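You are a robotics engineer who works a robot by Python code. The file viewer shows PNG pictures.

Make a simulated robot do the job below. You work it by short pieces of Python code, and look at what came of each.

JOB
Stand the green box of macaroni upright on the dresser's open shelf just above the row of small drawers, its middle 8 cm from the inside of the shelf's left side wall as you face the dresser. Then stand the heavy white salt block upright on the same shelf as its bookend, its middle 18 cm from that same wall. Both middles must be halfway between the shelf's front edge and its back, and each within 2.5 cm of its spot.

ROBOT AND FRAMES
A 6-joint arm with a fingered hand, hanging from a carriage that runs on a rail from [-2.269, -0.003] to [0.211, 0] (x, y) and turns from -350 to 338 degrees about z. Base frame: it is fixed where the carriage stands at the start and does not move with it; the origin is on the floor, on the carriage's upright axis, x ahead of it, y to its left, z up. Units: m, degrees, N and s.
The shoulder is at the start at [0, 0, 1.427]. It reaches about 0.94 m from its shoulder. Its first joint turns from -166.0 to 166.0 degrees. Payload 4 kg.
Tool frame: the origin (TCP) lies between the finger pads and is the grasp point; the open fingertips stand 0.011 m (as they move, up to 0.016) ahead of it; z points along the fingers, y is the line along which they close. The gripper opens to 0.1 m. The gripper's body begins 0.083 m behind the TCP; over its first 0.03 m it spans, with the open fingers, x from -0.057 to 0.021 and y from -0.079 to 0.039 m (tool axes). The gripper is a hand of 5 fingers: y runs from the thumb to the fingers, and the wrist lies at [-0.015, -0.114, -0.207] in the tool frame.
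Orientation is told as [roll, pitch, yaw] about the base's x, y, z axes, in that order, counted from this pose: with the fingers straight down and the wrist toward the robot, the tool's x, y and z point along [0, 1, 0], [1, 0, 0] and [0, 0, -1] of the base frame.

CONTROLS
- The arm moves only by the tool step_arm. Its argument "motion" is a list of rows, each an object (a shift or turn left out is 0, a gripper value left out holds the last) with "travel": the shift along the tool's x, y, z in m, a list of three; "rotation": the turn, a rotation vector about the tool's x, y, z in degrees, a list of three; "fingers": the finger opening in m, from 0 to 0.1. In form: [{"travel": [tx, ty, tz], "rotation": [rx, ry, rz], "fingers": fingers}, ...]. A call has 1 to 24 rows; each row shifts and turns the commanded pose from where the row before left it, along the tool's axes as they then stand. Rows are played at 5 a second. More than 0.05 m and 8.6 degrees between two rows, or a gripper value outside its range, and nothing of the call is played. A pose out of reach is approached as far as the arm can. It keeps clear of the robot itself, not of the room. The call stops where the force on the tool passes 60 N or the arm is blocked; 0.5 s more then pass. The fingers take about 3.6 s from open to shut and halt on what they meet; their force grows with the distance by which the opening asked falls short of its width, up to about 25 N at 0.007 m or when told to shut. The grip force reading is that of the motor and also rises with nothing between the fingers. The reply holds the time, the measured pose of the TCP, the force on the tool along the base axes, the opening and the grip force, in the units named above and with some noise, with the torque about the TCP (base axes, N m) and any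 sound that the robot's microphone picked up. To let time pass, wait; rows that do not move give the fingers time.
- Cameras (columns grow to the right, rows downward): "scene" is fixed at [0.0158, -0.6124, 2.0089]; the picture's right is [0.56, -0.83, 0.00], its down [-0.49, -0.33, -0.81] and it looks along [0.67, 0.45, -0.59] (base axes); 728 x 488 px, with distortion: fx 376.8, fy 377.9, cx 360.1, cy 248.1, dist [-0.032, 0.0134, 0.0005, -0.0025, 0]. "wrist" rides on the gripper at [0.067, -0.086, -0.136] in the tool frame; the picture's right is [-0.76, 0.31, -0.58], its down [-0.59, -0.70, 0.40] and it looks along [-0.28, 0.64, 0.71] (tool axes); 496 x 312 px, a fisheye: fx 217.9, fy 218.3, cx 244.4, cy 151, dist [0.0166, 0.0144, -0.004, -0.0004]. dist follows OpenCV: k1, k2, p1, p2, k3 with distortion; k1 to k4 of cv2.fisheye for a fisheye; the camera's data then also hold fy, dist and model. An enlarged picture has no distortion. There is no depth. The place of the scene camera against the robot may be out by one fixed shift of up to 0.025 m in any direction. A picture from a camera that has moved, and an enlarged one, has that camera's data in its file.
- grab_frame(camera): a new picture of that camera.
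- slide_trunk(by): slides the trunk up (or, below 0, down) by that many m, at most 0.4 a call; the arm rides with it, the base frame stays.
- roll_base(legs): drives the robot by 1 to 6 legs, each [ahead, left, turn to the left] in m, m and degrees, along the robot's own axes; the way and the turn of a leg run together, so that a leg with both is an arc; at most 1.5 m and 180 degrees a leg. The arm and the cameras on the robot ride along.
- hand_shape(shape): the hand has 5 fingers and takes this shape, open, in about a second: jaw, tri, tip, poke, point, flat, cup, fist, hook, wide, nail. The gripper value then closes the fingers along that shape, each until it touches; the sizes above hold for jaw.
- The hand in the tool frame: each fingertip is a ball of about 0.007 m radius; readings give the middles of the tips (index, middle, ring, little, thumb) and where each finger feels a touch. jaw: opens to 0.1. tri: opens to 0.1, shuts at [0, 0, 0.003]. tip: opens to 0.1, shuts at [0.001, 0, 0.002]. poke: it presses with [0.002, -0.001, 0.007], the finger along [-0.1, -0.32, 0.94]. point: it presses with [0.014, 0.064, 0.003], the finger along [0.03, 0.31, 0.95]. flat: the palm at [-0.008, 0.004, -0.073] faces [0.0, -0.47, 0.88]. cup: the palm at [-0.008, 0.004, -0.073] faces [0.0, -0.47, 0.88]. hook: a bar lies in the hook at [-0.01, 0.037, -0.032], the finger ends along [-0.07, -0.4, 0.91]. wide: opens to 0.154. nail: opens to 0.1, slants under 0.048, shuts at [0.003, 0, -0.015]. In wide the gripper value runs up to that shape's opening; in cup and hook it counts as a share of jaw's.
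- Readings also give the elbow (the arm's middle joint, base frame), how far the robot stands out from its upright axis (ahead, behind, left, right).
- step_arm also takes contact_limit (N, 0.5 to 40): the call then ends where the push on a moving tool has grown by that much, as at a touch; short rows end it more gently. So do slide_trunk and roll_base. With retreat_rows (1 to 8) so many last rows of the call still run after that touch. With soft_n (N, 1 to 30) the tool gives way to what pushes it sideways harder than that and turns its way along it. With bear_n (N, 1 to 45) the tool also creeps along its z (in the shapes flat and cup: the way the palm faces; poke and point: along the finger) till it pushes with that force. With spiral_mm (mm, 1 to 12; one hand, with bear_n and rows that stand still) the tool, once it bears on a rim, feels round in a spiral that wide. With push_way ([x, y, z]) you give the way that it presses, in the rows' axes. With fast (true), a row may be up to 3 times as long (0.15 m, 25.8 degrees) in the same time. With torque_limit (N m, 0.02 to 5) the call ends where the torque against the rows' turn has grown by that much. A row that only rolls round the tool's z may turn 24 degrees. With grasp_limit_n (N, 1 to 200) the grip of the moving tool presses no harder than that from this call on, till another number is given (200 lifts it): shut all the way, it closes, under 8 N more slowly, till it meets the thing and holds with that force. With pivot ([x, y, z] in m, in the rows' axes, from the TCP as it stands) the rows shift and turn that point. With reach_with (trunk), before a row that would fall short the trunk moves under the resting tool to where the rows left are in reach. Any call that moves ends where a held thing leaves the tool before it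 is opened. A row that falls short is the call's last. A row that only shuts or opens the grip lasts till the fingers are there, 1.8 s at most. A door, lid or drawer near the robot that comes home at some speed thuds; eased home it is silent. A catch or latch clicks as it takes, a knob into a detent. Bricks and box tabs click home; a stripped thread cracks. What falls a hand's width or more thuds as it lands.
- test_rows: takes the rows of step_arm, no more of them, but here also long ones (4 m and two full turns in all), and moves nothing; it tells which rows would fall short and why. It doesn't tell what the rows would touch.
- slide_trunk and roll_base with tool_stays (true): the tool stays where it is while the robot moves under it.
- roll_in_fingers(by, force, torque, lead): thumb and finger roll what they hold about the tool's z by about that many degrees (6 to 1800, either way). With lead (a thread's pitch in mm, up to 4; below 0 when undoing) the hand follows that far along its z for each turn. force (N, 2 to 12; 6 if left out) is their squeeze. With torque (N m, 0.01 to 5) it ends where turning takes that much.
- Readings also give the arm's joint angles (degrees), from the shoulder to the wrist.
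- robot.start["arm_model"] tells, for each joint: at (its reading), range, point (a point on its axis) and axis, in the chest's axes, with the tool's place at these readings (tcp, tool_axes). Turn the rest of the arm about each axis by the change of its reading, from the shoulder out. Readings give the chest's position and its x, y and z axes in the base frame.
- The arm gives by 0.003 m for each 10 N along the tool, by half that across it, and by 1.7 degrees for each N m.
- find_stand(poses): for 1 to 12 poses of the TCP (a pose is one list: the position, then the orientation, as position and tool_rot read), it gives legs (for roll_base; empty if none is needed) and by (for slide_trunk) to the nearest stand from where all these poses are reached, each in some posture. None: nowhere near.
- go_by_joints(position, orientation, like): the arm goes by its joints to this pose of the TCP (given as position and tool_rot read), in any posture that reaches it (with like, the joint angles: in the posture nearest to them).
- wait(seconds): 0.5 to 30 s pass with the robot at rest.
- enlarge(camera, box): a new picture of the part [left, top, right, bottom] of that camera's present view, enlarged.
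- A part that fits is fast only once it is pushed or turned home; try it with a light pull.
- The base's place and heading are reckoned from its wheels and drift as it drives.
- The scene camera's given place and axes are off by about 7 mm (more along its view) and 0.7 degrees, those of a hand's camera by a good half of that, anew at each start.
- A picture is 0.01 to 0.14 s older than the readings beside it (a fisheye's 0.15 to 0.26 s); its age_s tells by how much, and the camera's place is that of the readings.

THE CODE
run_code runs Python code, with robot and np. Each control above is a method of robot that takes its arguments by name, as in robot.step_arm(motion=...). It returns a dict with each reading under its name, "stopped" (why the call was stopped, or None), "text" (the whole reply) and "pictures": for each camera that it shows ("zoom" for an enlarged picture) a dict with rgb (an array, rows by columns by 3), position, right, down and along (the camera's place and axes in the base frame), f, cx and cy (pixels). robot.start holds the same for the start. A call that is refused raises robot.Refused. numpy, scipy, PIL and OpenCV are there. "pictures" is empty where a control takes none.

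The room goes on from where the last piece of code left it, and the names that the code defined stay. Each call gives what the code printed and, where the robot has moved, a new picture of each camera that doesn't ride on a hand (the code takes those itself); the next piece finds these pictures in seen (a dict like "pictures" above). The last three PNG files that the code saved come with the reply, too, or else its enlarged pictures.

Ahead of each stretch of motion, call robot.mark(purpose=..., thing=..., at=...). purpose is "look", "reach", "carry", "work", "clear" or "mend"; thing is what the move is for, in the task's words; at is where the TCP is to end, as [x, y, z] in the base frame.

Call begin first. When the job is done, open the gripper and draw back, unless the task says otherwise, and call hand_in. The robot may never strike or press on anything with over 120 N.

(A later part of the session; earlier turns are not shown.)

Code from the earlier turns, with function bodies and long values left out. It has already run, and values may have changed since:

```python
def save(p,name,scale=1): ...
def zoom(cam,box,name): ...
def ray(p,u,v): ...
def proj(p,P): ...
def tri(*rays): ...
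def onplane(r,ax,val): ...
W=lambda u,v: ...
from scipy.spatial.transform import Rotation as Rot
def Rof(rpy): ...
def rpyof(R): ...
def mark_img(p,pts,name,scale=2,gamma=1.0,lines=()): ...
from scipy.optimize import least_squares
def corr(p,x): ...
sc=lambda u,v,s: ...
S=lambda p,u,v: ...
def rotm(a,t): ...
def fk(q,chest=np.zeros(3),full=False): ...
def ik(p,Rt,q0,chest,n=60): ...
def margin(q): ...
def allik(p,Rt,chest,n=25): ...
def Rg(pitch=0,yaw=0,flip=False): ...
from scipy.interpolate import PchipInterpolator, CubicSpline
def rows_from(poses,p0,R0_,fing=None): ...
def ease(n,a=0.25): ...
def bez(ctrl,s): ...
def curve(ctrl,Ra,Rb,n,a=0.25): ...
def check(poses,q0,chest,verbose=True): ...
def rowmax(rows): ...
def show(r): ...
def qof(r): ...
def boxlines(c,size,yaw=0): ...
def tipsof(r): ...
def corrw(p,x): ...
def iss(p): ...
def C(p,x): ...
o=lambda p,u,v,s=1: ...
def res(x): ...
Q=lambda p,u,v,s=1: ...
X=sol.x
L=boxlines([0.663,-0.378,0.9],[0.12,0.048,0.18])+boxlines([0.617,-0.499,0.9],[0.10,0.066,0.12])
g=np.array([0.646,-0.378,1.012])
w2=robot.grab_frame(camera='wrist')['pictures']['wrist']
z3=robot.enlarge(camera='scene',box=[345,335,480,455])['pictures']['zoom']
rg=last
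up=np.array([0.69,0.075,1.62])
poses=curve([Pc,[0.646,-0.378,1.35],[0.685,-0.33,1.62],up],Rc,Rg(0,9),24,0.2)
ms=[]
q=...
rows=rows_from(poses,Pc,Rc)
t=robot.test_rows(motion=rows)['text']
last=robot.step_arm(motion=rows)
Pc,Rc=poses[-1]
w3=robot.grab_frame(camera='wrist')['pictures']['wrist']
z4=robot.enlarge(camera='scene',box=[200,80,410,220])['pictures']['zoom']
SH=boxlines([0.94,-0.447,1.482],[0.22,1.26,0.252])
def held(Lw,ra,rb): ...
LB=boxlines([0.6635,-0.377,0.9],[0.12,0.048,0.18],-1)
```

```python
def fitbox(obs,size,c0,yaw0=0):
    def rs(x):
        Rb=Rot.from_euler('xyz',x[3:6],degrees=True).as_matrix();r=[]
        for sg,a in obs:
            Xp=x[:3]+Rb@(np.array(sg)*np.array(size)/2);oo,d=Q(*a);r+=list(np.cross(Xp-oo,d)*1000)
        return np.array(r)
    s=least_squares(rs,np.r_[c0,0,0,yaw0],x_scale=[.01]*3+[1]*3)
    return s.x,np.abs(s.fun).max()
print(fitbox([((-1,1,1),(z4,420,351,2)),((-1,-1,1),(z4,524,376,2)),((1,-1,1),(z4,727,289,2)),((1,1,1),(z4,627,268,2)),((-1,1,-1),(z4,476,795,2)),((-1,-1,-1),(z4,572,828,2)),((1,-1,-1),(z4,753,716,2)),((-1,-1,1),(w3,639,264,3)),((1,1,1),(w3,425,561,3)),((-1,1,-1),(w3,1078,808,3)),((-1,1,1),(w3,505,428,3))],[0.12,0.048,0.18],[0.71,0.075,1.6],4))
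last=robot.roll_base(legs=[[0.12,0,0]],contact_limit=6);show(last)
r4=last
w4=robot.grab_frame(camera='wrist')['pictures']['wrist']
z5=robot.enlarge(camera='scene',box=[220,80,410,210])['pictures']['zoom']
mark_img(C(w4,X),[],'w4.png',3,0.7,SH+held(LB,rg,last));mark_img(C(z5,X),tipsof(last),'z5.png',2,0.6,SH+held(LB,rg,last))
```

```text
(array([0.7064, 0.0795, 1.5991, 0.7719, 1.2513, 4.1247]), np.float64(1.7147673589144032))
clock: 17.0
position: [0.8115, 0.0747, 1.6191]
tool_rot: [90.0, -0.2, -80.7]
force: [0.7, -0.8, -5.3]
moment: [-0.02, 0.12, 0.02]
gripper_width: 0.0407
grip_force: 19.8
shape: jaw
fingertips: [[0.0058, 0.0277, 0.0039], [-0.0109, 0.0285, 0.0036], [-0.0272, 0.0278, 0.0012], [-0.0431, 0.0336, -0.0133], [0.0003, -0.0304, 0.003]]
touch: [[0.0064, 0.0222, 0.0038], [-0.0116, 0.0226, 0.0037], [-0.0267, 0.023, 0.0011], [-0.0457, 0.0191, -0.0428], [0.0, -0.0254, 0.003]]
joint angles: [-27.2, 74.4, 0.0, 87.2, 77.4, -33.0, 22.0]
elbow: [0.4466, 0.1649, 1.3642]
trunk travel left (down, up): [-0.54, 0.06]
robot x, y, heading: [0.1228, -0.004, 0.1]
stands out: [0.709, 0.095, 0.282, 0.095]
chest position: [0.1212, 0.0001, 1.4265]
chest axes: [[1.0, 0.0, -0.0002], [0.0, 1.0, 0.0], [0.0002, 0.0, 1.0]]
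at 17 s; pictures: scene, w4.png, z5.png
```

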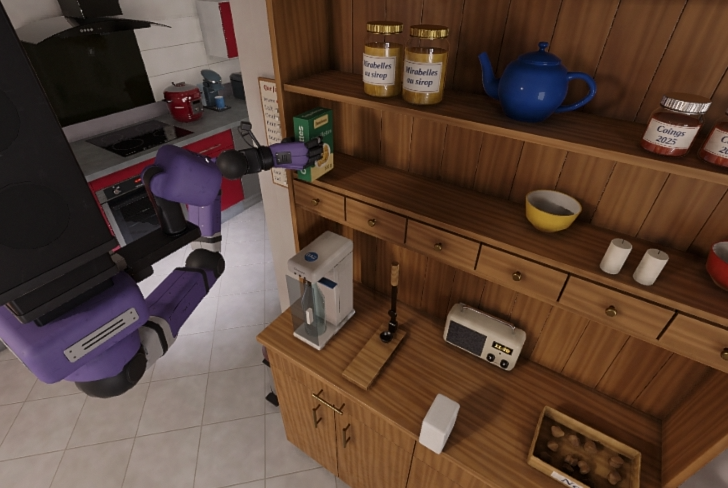

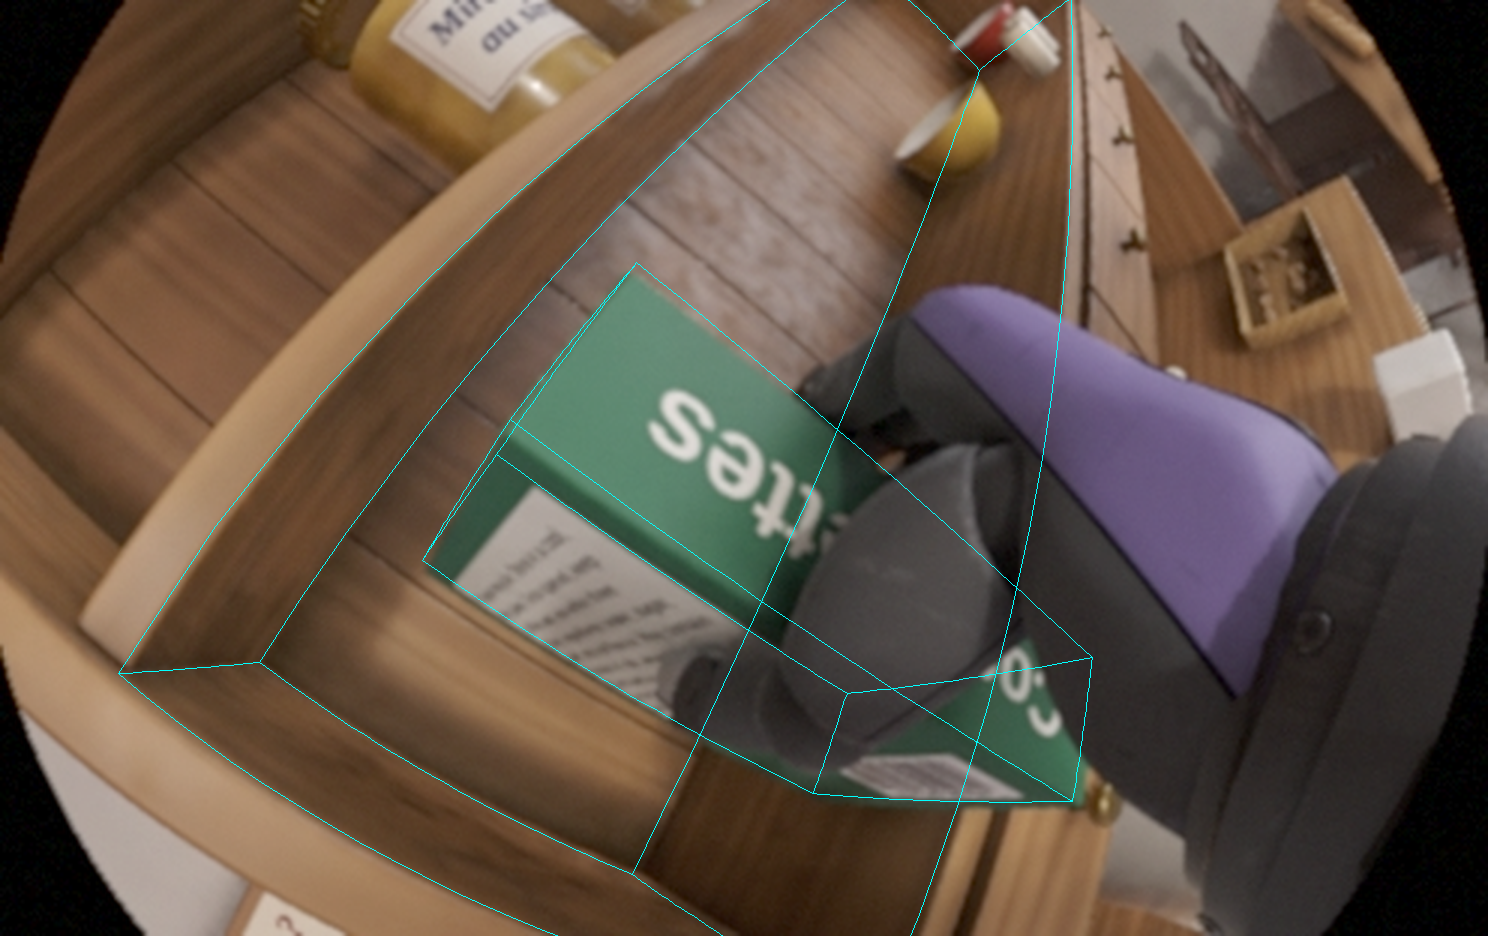

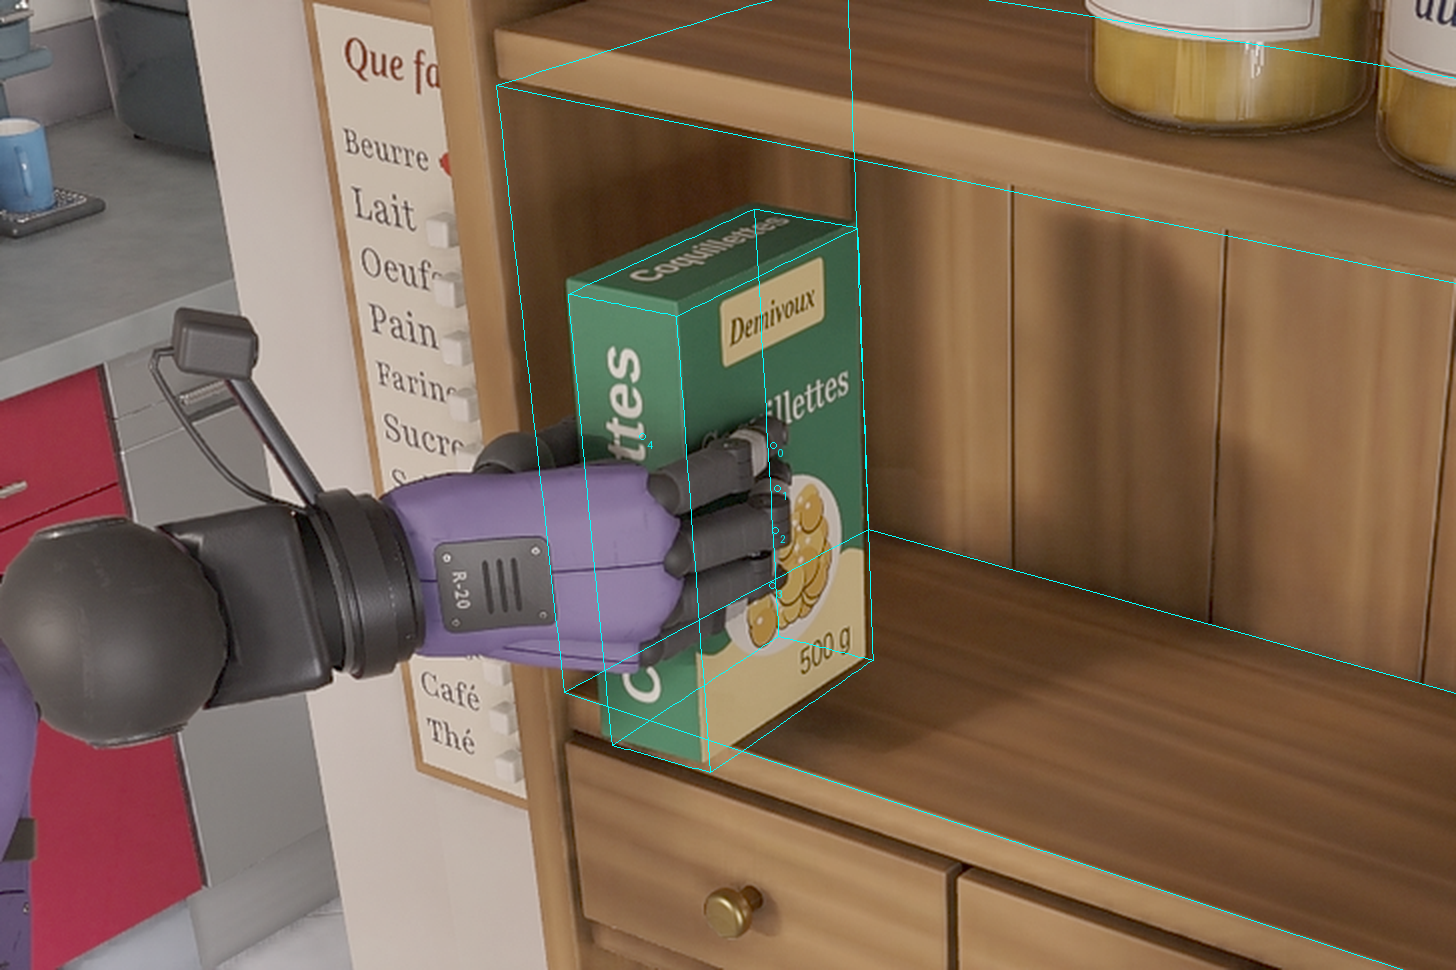

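```python
Pc=np.array(last['position'])
Rp=rotm([1,0,0],np.radians(-0.5))@Rg(-1.0,5)
tp=np.array([0.924,0.0995,1.602])
poses=curve([Pc,[0.85,0.088,1.619],[0.915,0.0995,1.618],tp],Pc*0+0 if False else Rc,Rp,9,0.3)
rows=rows_from(poses,Pc,Rc)
t=robot.test_rows(motion=rows)['text'];print(t)
assert 'every row is in reach' in t
last=robot.step_arm(motion=rows);show(last)
Pc,Rc=poses[-1]
if last['stopped'] is None and last['force'][2]<-3.5:
    dn=[(Pc+[0,0,-0.0025*(i+1)],Rc) for i in range(8)]
    last=robot.step_arm(motion=rows_from(dn,Pc,Rc),contact_limit=4.5);show(last)
r5=last
w5=robot.grab_frame(camera='wrist')['pictures']['wrist']
z6=robot.enlarge(camera='scene',box=[240,80,410,200])['pictures']['zoom']
TB=boxlines([0.94,0.103,1.482],[0.12,0.048,0.18])
mark_img(C(w5,X),[],'w5.png',3,0.7,SH+TB);mark_img(C(z6,X),tipsof(last),'z6.png',2,0.6,SH+TB)
```

```text
every row is in reach
fingertips at the last pose, as now bent (base frame): [[0.93, 0.073, 1.609], [0.931, 0.073, 1.592], [0.928, 0.072, 1.576], [0.915, 0.065, 1.56], [0.924, 0.131, 1.603]]
clock: 19.3
position: [0.9233, 0.0994, 1.6042]
tool_rot: [90.9, -0.3, -84.6]
force: [0.1, 0.0, -5.3]
moment: [-0.04, 0.09, 0.06]
gripper_width: 0.0406
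grip_force: 20.5
shape: jaw
fingertips: [[0.0058, 0.0277, 0.0039], [-0.0109, 0.0285, 0.0036], [-0.0273, 0.0279, 0.0012], [-0.0426, 0.0261, -0.0122], [0.0003, -0.0304, 0.003]]
touch: [[0.0058, 0.0245, 0.0047], [-0.011, 0.0231, 0.0038], [-0.0267, 0.0235, 0.0015], [-0.0437, 0.0209, -0.0121], [-0.0004, -0.0254, 0.003]]
joint angles: [-24.8, 84.1, 0.0, 46.6, 62.6, -20.4, 54.8]
elbow: [0.4591, 0.1558, 1.4262]
joints allow a turn about the tool's z of: [90.0, -260.0]
trunk travel left (down, up): [-0.54, 0.06]
robot x, y, heading: [0.1226, -0.004, 0.1]
stands out: [0.819, 0.094, 0.308, 0.094]
chest position: [0.1209, 0.0001, 1.4265]
chest axes: [[1.0, 0.0, -0.0005], [0.0, 1.0, -0.0001], [0.0005, 0.0001, 1.0]]
clock: 21.2
position: [0.9244, 0.1006, 1.5934]
tool_rot: [91.1, -0.5, -84.6]
force: [0.4, -0.4, -3.0]
moment: [0.0, 0.01, 0.02]
gripper_width: 0.0402
grip_force: 20.2
shape: jaw
fingertips: [[0.0059, 0.0273, 0.0044], [-0.0109, 0.0285, 0.0036], [-0.0278, 0.0268, 0.0008], [-0.0426, 0.0261, -0.0122], [0.0, -0.0327, 0.0031]]
touch: [[0.0057, 0.0233, 0.0036], [-0.0106, 0.0227, 0.0049], [-0.0288, 0.0222, 0.0007], [-0.0441, 0.0202, -0.026], [0.0008, -0.0265, 0.003]]
joint angles: [-24.8, 82.5, 0.0, 48.2, 62.5, -20.3, 54.9]
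elbow: [0.4579, 0.1553, 1.4146]
joints allow a turn about the tool's z of: [90.0, -260.0]
trunk travel left (down, up): [-0.54, 0.06]
robot x, y, heading: [0.1226, -0.004, 0.1]
stands out: [0.819, 0.094, 0.308, 0.094]
chest position: [0.121, 0.0001, 1.4264]
chest axes: [[1.0, 0.0, -0.0002], [0.0, 1.0, 0.0], [0.0002, 0.0, 1.0]]
stopped in row 7: the force on the tool changed by as much as was asked; the commanded pose now lies on the row's line, as far along as the tool got
at 21 s; pictures: scene, w5.png, z6.png
```

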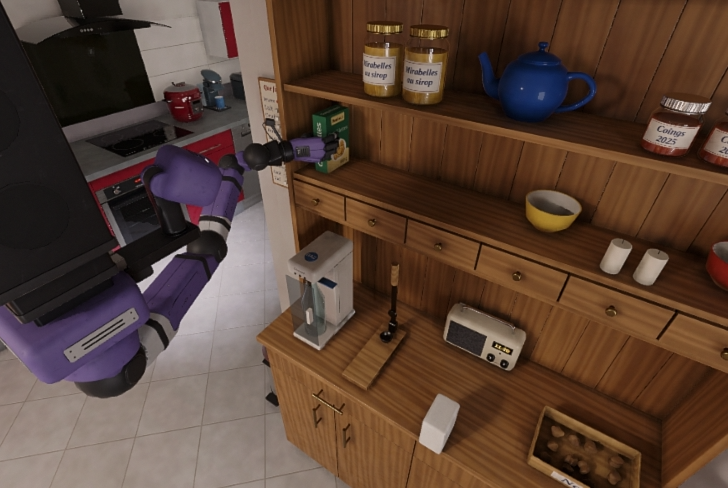

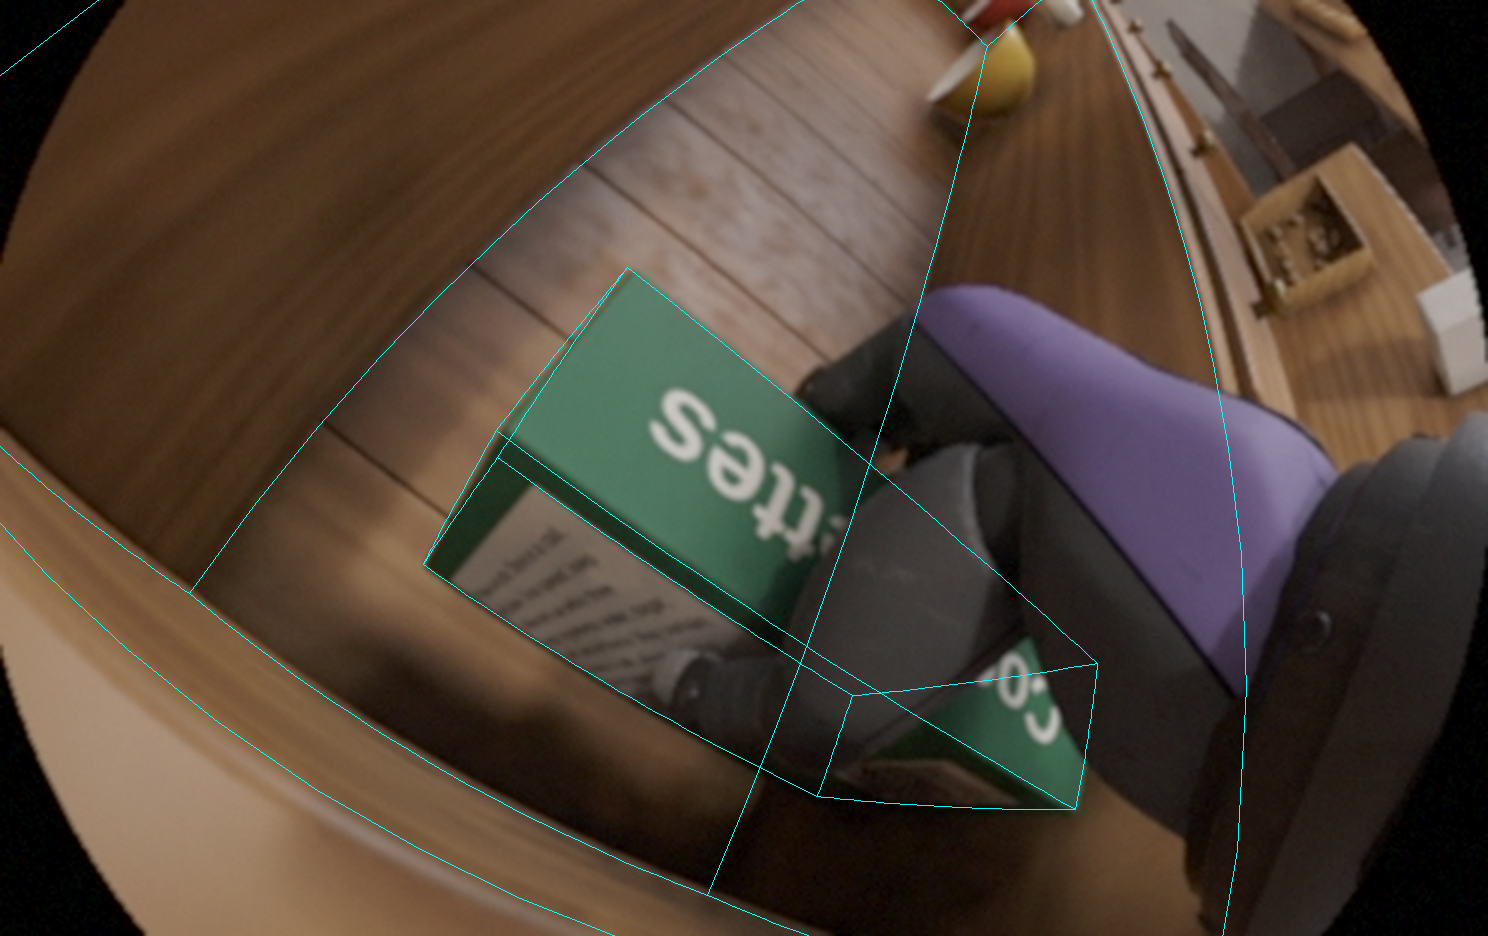

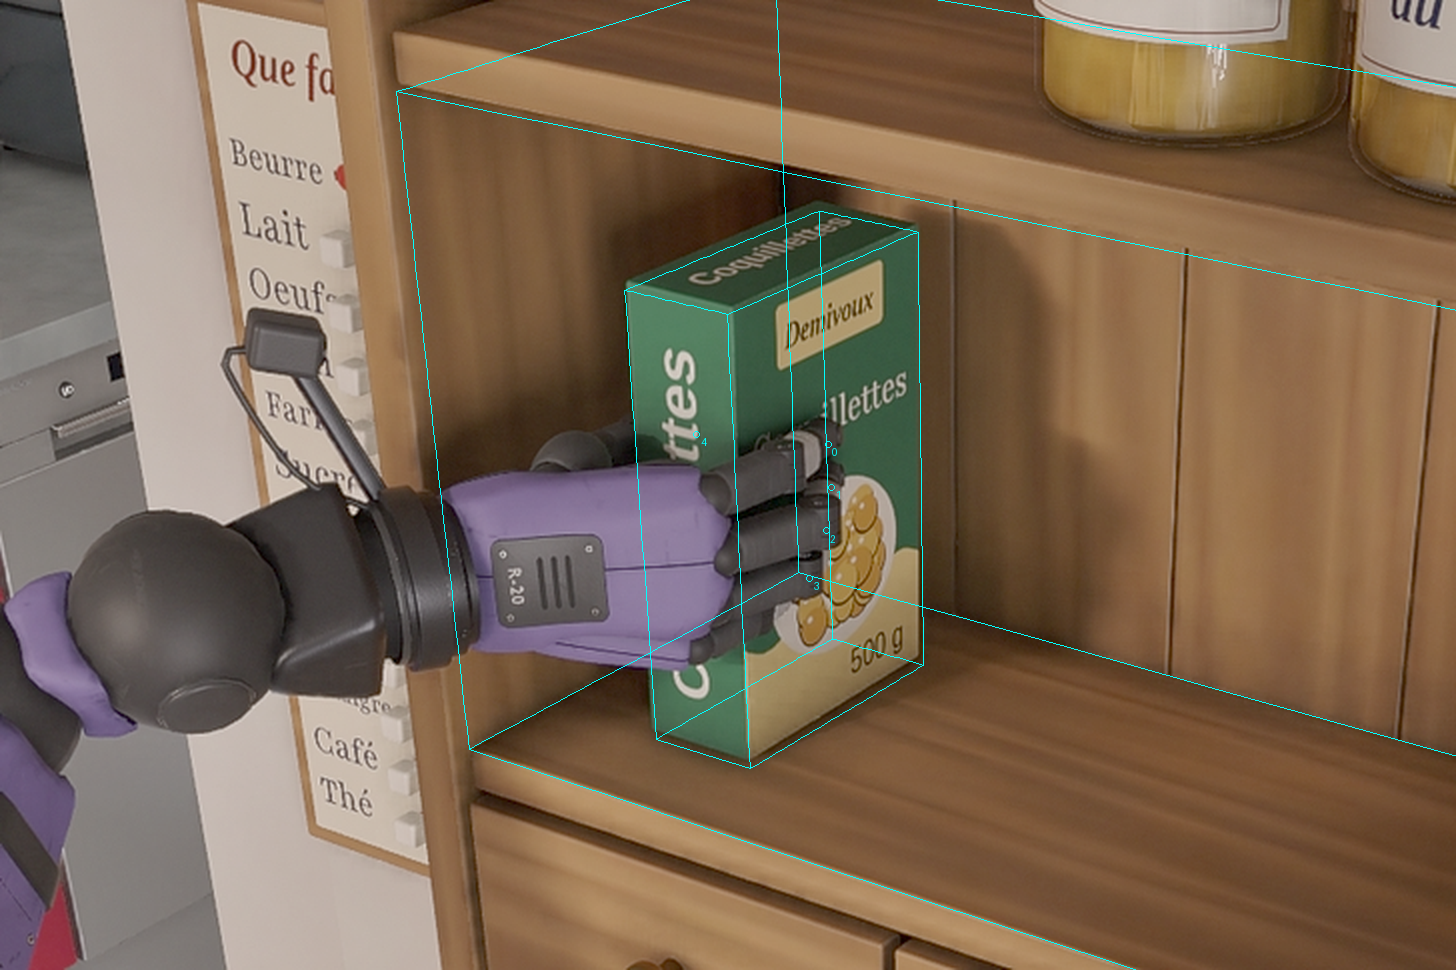

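```python
chest=np.array(last['chest position'])
Pc=np.array([Pc[0],Pc[1],1.592])
def curve2(ctrl,Rfun,n,a=0.25,s=None):
    u=np.linspace(0,1,400);Cc=bez(ctrl,u);Ln=np.r_[0,np.cumsum(np.linalg.norm(np.diff(Cc,axis=0),axis=1))]
    if s is None: s=ease(n,a)
    uu=np.interp(s*Ln[-1],Ln,u)
    return list(zip(bez(ctrl,uu),[Rfun(x) for x in s]))
out=np.array([0.825,0.099,1.595])
pA=curve([Pc+[0,0,-0.001],out],Rc,Rg(0,7),6,0.3)
q=check(pA,qof(last),chest)
presalt=np.array([0.535,-0.501,0.997])
yawf=PchipInterpolator([0,0.3,0.5,1],[7,22,20,10])
pB=curve2([out,[0.76,0.0,1.59],[0.76,-0.4,1.45],[0.46,-0.5,1.1],presalt],lambda s:Rg(0,float(yawf(s))),24,0.15)
q=check(pB,q,chest);print(rowmax(rows_from(pB,*pA[-1])))
q=check([(np.array([0.601,-0.501,0.995]),Rg(0,10))],q,chest)
```

```text
[0.917 0.099 1.591] [-25  81  51  64 -21  53] m 20 e 0.0 s 0.073 elb [0.46 0.16 1.41] w [0.65 0.25 1.55] [0.7  0.19 1.57]
[0.898 0.099 1.592] [-26  79  59  66 -23  48] m 18 e 0.0 s 0.087 elb [0.45 0.16 1.39] w [0.63 0.25 1.55] [0.68 0.19 1.57]
[0.875 0.099 1.593] [-27  76  67  69 -25  41] m 15 e 0.0 s 0.1 elb [0.45 0.17 1.37] w [0.61 0.25 1.55] [0.66 0.19 1.58]
[0.851 0.099 1.594] [-28  74  75  72 -26  35] m 12 e 0.0 s 0.11 elb [0.45 0.17 1.36] w [0.59 0.25 1.56] [0.63 0.19 1.58]
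[0.832 0.099 1.595] [-29  73  80  75 -27  30] m 9 e 0.0 s 0.117 elb [0.44 0.18 1.35] w [0.57 0.25 1.56] [0.61 0.19 1.58]
[0.825 0.099 1.595] [-29  73  82  76 -27  29] m 8 e 0.0 s 0.118 elb [0.44 0.18 1.35] w [0.56 0.25 1.56] [0.61 0.19 1.58]
[0.822 0.093 1.595] [-29  72  84  76 -29  27] m 8 e 0.0 s 0.121 elb [0.44 0.18 1.35] w [0.56 0.24 1.56] [0.6  0.18 1.58]
[0.813 0.076 1.592] [-27  71  90  77 -33  24] m 7 e 0.0 s 0.121 elb [0.44 0.17 1.34] w [0.55 0.22 1.56] [0.59 0.16 1.58]
[0.802 0.046 1.585] [-23  68  97  77 -40  20] m 7 e 0.0 s 0.104 elb [0.45 0.14 1.32] w [0.54 0.18 1.55] [0.58 0.11 1.57]
[0.79  0.005 1.573] [-18  65 105  78 -49  16] m 6 e 0.0 s 0.078 elb [0.46 0.11 1.3 ] w [0.53 0.13 1.54] [0.56 0.06 1.56]
[ 0.778 -0.037  1.556] [-11  61 111  77 -59  16] m 7 e 0.0 s 0.053 elb [0.46 0.07 1.28] w [0.53 0.08 1.52] [0.55 0.01 1.54]
[ 0.766 -0.078  1.537] [ -4  57 115  70 -67  22] m 14 e 0.0 s 0.031 elb [0.45 0.02 1.25] w [0.52 0.03 1.5 ] [ 0.53 -0.04  1.52]
[ 0.753 -0.118  1.516] [  6  48 120  39 -74  52] m 27 e 0.0 s 0.012 elb [ 0.42 -0.03  1.21] w [ 0.51 -0.04  1.44] [ 0.52 -0.09  1.5 ]
[ 0.74  -0.157  1.493] [ 24  43 121 -31 -72 120] m 26 e 0.0 s 0.016 elb [ 0.38 -0.12  1.18] w [ 0.47 -0.16  1.41] [ 0.51 -0.13  1.48]
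[ 0.726 -0.194  1.468] [ 32  41 121 -45 -66 132] m 26 e 0.0 s 0.029 elb [ 0.35 -0.14  1.17] w [ 0.45 -0.2   1.4 ] [ 0.49 -0.16  1.45]
[ 0.71  -0.229  1.441] [ 37  38 121 -48 -60 134] m 26 e 0.0 s 0.041 elb [ 0.33 -0.16  1.16] w [ 0.43 -0.23  1.38] [ 0.48 -0.2   1.43]
[ 0.694 -0.263  1.413] [ 42  35 120 -48 -54 132] m 27 e 0.0 s 0.054 elb [ 0.3  -0.16  1.14] w [ 0.4  -0.26  1.35] [ 0.46 -0.23  1.4 ]
[ 0.678 -0.295  1.383] [ 47  31 118 -48 -48 130] m 29 e 0.0 s 0.066 elb [ 0.27 -0.16  1.13] w [ 0.38 -0.28  1.32] [ 0.44 -0.26  1.37]
[ 0.66  -0.326  1.352] [ 51  28 116 -48 -42 127] m 31 e 0.0 s 0.079 elb [ 0.25 -0.16  1.12] w [ 0.36 -0.3   1.29] [ 0.43 -0.29  1.34]
[ 0.642 -0.354  1.319] [ 55  25 113 -48 -36 123] m 34 e 0.0 s 0.093 elb [ 0.23 -0.16  1.11] w [ 0.34 -0.32  1.27] [ 0.41 -0.31  1.3 ]
[ 0.623 -0.381  1.286] [ 59  22 109 -48 -31 120] m 36 e 0.0 s 0.105 elb [ 0.21 -0.15  1.1 ] w [ 0.32 -0.33  1.24] [ 0.39 -0.34  1.27]
[ 0.604 -0.406  1.251] [ 62  20 105 -48 -25 115] m 36 e 0.0 s 0.118 elb [ 0.2  -0.15  1.09] w [ 0.3  -0.35  1.21] [ 0.37 -0.36  1.24]
[ 0.586 -0.428  1.214] [ 66  19 100 -48 -20 111] m 36 e 0.0 s 0.13 elb [ 0.19 -0.14  1.09] w [ 0.28 -0.36  1.17] [ 0.36 -0.38  1.2 ]
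[ 0.567 -0.449  1.176] [ 69  18  94 -49 -15 106] m 35 e 0.0 s 0.124 elb [ 0.18 -0.14  1.08] w [ 0.27 -0.37  1.14] [ 0.34 -0.39  1.16]
[ 0.55  -0.467  1.136] [ 71  18  87 -49  -9 101] m 35 e 0.0 s 0.115 elb [ 0.17 -0.14  1.08] w [ 0.25 -0.38  1.11] [ 0.32 -0.41  1.12]
[ 0.535 -0.482  1.095] [ 73  18  78 -49  -4  95] m 35 e 0.0 s 0.103 elb [ 0.16 -0.14  1.08] w [ 0.24 -0.38  1.07] [ 0.31 -0.42  1.08]
[ 0.525 -0.494  1.053] [ 75  19  69 -49   2  88] m 35 e 0.0 s 0.088 elb [ 0.16 -0.15  1.09] w [ 0.23 -0.39  1.04] [ 0.3  -0.42  1.04]
[ 0.525 -0.499  1.021] [ 74  21  60 -48   6  83] m 36 e 0.0 s 0.074 elb [ 0.17 -0.16  1.09] w [ 0.23 -0.39  1.01] [ 0.3  -0.43  1.01]
[ 0.532 -0.501  1.003] [ 73  22  53 -47  10  80] m 37 e 0.0 s 0.064 elb [ 0.17 -0.17  1.1 ] w [ 0.24 -0.39  1.  ] [ 0.31 -0.43  0.99]
[ 0.535 -0.501  0.997] [ 73  23  51 -47  11  79] m 37 e 0.0 s 0.061 elb [ 0.17 -0.17  1.1 ] w [ 0.24 -0.39  1.  ] [ 0.31 -0.42  0.98]
(np.float64(0.046910932607910884), np.float64(3.268044046135264))
[ 0.601 -0.501  0.995] [ 65  29  41 -39  16  77] m 39 e 0.0 s 0.046 elb [ 0.21 -0.19  1.12] w [ 0.31 -0.39  1.  ] [ 0.38 -0.42  0.98]
at 21 s; pictures: none, as the robot has not moved
```

```python
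OB={'soda':([0.645,-0.03,0.9],[0.89,0.11,1.28]),'lever':([0.83,-0.215,0.9],[0.89,-0.18,1.27]),'drawers':([0.797,-1.1,1.36],[1.05,0.2,1.44]),'shelf':([0.826,-1.1,1.36],[1.05,0.2,1.483]),
'upper':([0.826,-1.1,1.734],[1.05,0.2,1.76]),'wall':([0.822,0.183,0.9],[1.05,0.205,2.1]),'counter':([0.57,-1.1,0],[1.05,0.22,0.9]),'box':([0.88,0.079,1.48],[1.0,0.127,1.665]),'salt':([0.567,-0.535,0.9],[0.668,-0.467,1.023])}
HP=np.array([[0.006,0.056,0,0.009],[-0.011,0.057,0.004,0.009],[-0.028,0.058,0,0.009],[-0.045,0.054,-0.021,0.011],[0,-0.058,0.003,0.009],[0,-0.058,-0.02,0.01],[0,-0.048,-0.05,0.012],[-0.045,0.028,-0.07,0.013],[0.01,0.028,-0.07,0.013],[-0.045,-0.02,-0.1,0.015],[-0.015,-0.055,-0.13,0.033],[-0.015,-0.114,-0.207,0.05],[0.07,-0.094,-0.148,0.025]])
def clear(poses,extra=None,skip=()):
    H=HP if extra is None else np.vstack([HP,extra]);best={}
    for i,(p,Rr) in enumerate(poses):
        Wp=H[:,:3]@Rr.T+p
        for k,(lo,hi) in OB.items():
            if k in skip: continue
            d=(np.linalg.norm(np.maximum(0,np.maximum(np.array(lo)-Wp,Wp-np.array(hi))),axis=1)-H[:,3]).min()
            if k not in best or d<best[k][0]: best[k]=(round(float(d),3),i)
    return best
yawf=PchipInterpolator([0,0.3,0.55,1],[7,10,8,10]);pitf=PchipInterpolator([0,0.25,0.45,0.85,1],[0,-15,-15,0,0])
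pB=curve2([out,[0.73,0.07,1.54],[0.76,-0.2,1.36],[0.6,-0.4,1.28],[0.48,-0.5,1.06],presalt],lambda s:Rg(float(pitf(s)),float(yawf(s))),24,0.15)
q=check(pA,qof(last),chest,False)
q=check(pB,q,chest);print(rowmax(rows_from(pB,*pA[-1])),clear(pB))
```

```text
[0.82  0.097 1.592] [-30  72  84  76 -27  28] m 8 e 0.0 s 0.12 elb [0.44 0.18 1.34] w [0.56 0.25 1.56] [0.6  0.18 1.57]
[0.807 0.089 1.581] [-29  68  90  75 -28  28] m 9 e 0.0 s 0.124 elb [0.43 0.17 1.32] w [0.54 0.24 1.54] [0.59 0.17 1.56]
[0.791 0.069 1.562] [-28  62  99  73 -29  29] m 11 e 0.0 s 0.119 elb [0.43 0.16 1.28] w [0.53 0.22 1.51] [0.57 0.15 1.53]
[0.775 0.039 1.537] [-25  54 107  68 -31  33] m 16 e 0.0 s 0.107 elb [0.41 0.13 1.24] w [0.52 0.18 1.46] [0.56 0.12 1.49]
[0.762 0.004 1.51 ] [-20  46 113  62 -33  40] m 22 e 0.0 s 0.096 elb [0.4 0.1 1.2] w [0.51 0.15 1.42] [0.55 0.08 1.45]
[ 0.75  -0.031  1.485] [-15  39 118  56 -35  48] m 28 e 0.0 s 0.088 elb [0.38 0.07 1.16] w [0.5  0.11 1.38] [0.54 0.05 1.42]
[ 0.738 -0.067  1.459] [-10  33 121  49 -37  55] m 26 e 0.0 s 0.081 elb [0.35 0.04 1.14] w [0.49 0.07 1.35] [0.52 0.01 1.39]
[ 0.725 -0.103  1.434] [ -4  28 123  42 -39  63] m 24 e 0.0 s 0.075 elb [0.33 0.01 1.12] w [0.48 0.03 1.31] [ 0.51 -0.02  1.37]
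[ 0.712 -0.138  1.409] [  3  23 124  33 -39  72] m 23 e 0.0 s 0.073 elb [ 0.3  -0.01  1.1 ] w [ 0.47 -0.02  1.29] [ 0.5  -0.06  1.34]
[ 0.699 -0.174  1.384] [  9  18 124  24 -37  80] m 23 e 0.0 s 0.074 elb [ 0.27 -0.02  1.08] w [ 0.45 -0.05  1.26] [ 0.49 -0.09  1.32]
[ 0.684 -0.208  1.358] [ 16  14 124  15 -34  88] m 23 e 0.0 s 0.078 elb [ 0.24 -0.04  1.08] w [ 0.43 -0.09  1.23] [ 0.47 -0.12  1.29]
[ 0.669 -0.242  1.332] [ 24  11 122   7 -32  94] m 25 e 0.0 s 0.082 elb [ 0.22 -0.04  1.07] w [ 0.41 -0.13  1.21] [ 0.46 -0.16  1.27]
[ 0.653 -0.275  1.306] [ 31   9 121  -2 -29  99] m 26 e 0.0 s 0.085 elb [ 0.2  -0.05  1.07] w [ 0.39 -0.16  1.2 ] [ 0.44 -0.19  1.25]
[ 0.636 -0.307  1.279] [ 39   8 118 -10 -28 102] m 29 e 0.0 s 0.09 elb [ 0.19 -0.05  1.06] w [ 0.36 -0.19  1.18] [ 0.42 -0.22  1.23]
[ 0.618 -0.338  1.25 ] [ 46   7 116 -18 -25 105] m 31 e 0.0 s 0.095 elb [ 0.18 -0.06  1.06] w [ 0.34 -0.23  1.17] [ 0.4  -0.25  1.21]
[ 0.6   -0.368  1.221] [ 53   8 112 -26 -23 105] m 35 e 0.0 s 0.103 elb [ 0.17 -0.07  1.06] w [ 0.32 -0.26  1.15] [ 0.38 -0.28  1.19]
[ 0.582 -0.396  1.191] [ 58   8 107 -32 -20 105] m 40 e 0.0 s 0.112 elb [ 0.17 -0.08  1.06] w [ 0.3  -0.28  1.14] [ 0.36 -0.31  1.17]
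[ 0.564 -0.423  1.158] [ 63   9 101 -36 -16 102] m 46 e 0.0 s 0.122 elb [ 0.16 -0.09  1.07] w [ 0.28 -0.31  1.12] [ 0.34 -0.34  1.14]
[ 0.547 -0.447  1.124] [ 68  11  93 -40 -11  99] m 44 e 0.0 s 0.122 elb [ 0.16 -0.1   1.07] w [ 0.26 -0.33  1.09] [ 0.33 -0.37  1.11]
[ 0.533 -0.47   1.087] [ 71  13  84 -43  -5  95] m 41 e 0.0 s 0.111 elb [ 0.16 -0.11  1.07] w [ 0.24 -0.35  1.07] [ 0.31 -0.39  1.07]
[ 0.524 -0.488  1.049] [ 73  16  72 -46   1  89] m 38 e 0.0 s 0.094 elb [ 0.16 -0.13  1.08] w [ 0.23 -0.37  1.04] [ 0.3  -0.41  1.03]
[ 0.525 -0.498  1.019] [ 74  20  61 -47   6  83] m 37 e 0.0 s 0.077 elb [ 0.17 -0.15  1.09] w [ 0.23 -0.39  1.01] [ 0.3  -0.42  1.  ]
[ 0.531 -0.501  1.002] [ 73  22  54 -47  10  80] m 37 e 0.0 s 0.065 elb [ 0.17 -0.17  1.1 ] w [ 0.24 -0.39  1.  ] [ 0.31 -0.42  0.99]
[ 0.535 -0.501  0.997] [ 73  23  51 -47  11  79] m 37 e 0.0 s 0.061 elb [ 0.17 -0.17  1.1 ] w [ 0.24 -0.39  1.  ] [ 0.31 -0.42  0.98]
(np.float64(0.04539440398419827), np.float64(3.759191383287096)) {'soda': (0.09, 7), 'lever': (0.135, 9), 'drawers': (0.026, 5), 'shelf': (0.037, 3), 'upper': (0.127, 0), 'wall': (0.02, 0), 'counter': (0.059, 23), 'box': (0.053, 0), 'salt': (0.019, 23)}
at 21 s; pictures: none, as the robot has not moved
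```

```python
pB=curve2([out,[0.725,0.085,1.55],[0.745,-0.2,1.36],[0.6,-0.4,1.28],[0.48,-0.5,1.06],presalt],lambda s:Rg(float(pitf(s)),float(yawf(s))),24,0.15)
print(rowmax(rows_from(pB,*pA[-1])),clear(pB))
robot.mark(purpose='clear',thing='green box of macaroni',at=out.tolist())
rows=[{'fingers':0.078}]+rows_from(pA,Pc,Rc)
last=robot.step_arm(motion=rows);show(last)
Pc,Rc=pA[-1]
w6=robot.grab_frame(camera='wrist')['pictures']['wrist']
mark_img(C(w6,X),[],'w6.png',3,0.7,SH+TB)
assert last['stopped'] is None and np.linalg.norm(np.array(last['position'])-Pc)<0.006
rows=rows_from(pB,Pc,Rc,np.r_[np.full(8,0.078),np.full(16,0.1)])
t=robot.test_rows(motion=rows)['text'];print(t)
assert 'every row is in reach' in t
robot.mark(purpose='reach',thing='white salt block',at=[0.601,-0.501,0.995])
last=robot.step_arm(motion=rows);show(last)
Pc,Rc=pB[-1];r7=last
w7=robot.grab_frame(camera='wrist')['pictures']['wrist']
z7=robot.enlarge(camera='scene',box=[345,380,490,480])['pictures']['zoom']
LS=boxlines([0.6175,-0.501,0.9],[0.10,0.068,0.122])
mark_img(C(w7,X),tipsof(last),'w7.png',3,0.7,LS);mark_img(C(z7,X),tipsof(last),'z7.png',2,0.6,LS)
```

```text
(np.float64(0.04549597802146686), np.float64(3.759191383287096)) {'soda': (0.094, 7), 'lever': (0.142, 9), 'drawers': (0.033, 5), 'shelf': (0.042, 3), 'upper': (0.127, 0), 'wall': (0.019, 0), 'counter': (0.059, 23), 'box': (0.053, 0), 'salt': (0.019, 23)}
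clock: 23.8
position: [0.824, 0.0993, 1.5968]
tool_rot: [90.3, -0.2, -82.5]
force: [-0.1, -0.9, 0.1]
moment: [0.01, 0.01, 0.04]
gripper_width: 0.0758
grip_force: 0.0
shape: jaw
fingertips: [[0.006, 0.0448, 0.0021], [-0.0113, 0.0455, 0.0041], [-0.028, 0.0459, 0.0013], [-0.0433, 0.046, -0.0172], [-0.0002, -0.047, 0.003]]
joint angles: [-29.4, 72.7, 0.0, 82.3, 75.5, -27.7, 28.7]
elbow: [0.4377, 0.1823, 1.3533]
joints allow a turn about the tool's z of: [10.0, -190.0]
trunk travel left (down, up): [-0.54, 0.06]
robot x, y, heading: [0.1226, -0.004, 0.1]
stands out: [0.723, 0.096, 0.312, 0.096]
chest position: [0.1212, 0.0001, 1.4265]
chest axes: [[1.0, 0.0, 0.0], [0.0, 1.0, 0.0], [0.0, 0.0, 1.0]]
every row is in reach
fingertips at the last pose, as now bent (base frame): [[0.549, -0.548, 1.006], [0.55, -0.548, 0.989], [0.547, -0.549, 0.972], [0.529, -0.552, 0.957], [0.532, -0.457, 1.0]]
clock: 28.9
position: [0.5365, -0.5048, 1.0003]
tool_rot: [90.3, -0.3, -80.1]
force: [0.3, 0.0, -0.2]
moment: [-0.01, 0.01, 0.01]
gripper_width: 0.0994
grip_force: 0.0
shape: jaw
fingertips: [[0.0053, 0.0557, 0.0006], [-0.0108, 0.0566, 0.0035], [-0.028, 0.0585, 0.0012], [-0.0429, 0.0525, -0.0199], [0.0004, -0.0579, 0.0034]]
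joint angles: [72.9, 24.0, 0.0, 50.1, -47.0, 11.5, 78.5]
elbow: [0.1724, -0.1786, 1.1024]
joints allow a turn about the tool's z of: [90.0, -10.0]
trunk travel left (down, up): [-0.54, 0.06]
robot x, y, heading: [0.1226, -0.004, 0.1]
stands out: [0.438, 0.094, 0.094, 0.582]
chest position: [0.1212, 0.0001, 1.4265]
chest axes: [[1.0, 0.0, 0.0001], [0.0, 1.0, 0.0], [-0.0001, 0.0, 1.0]]
at 29 s; pictures: scene, w6.png, w7.png, z7.png
```

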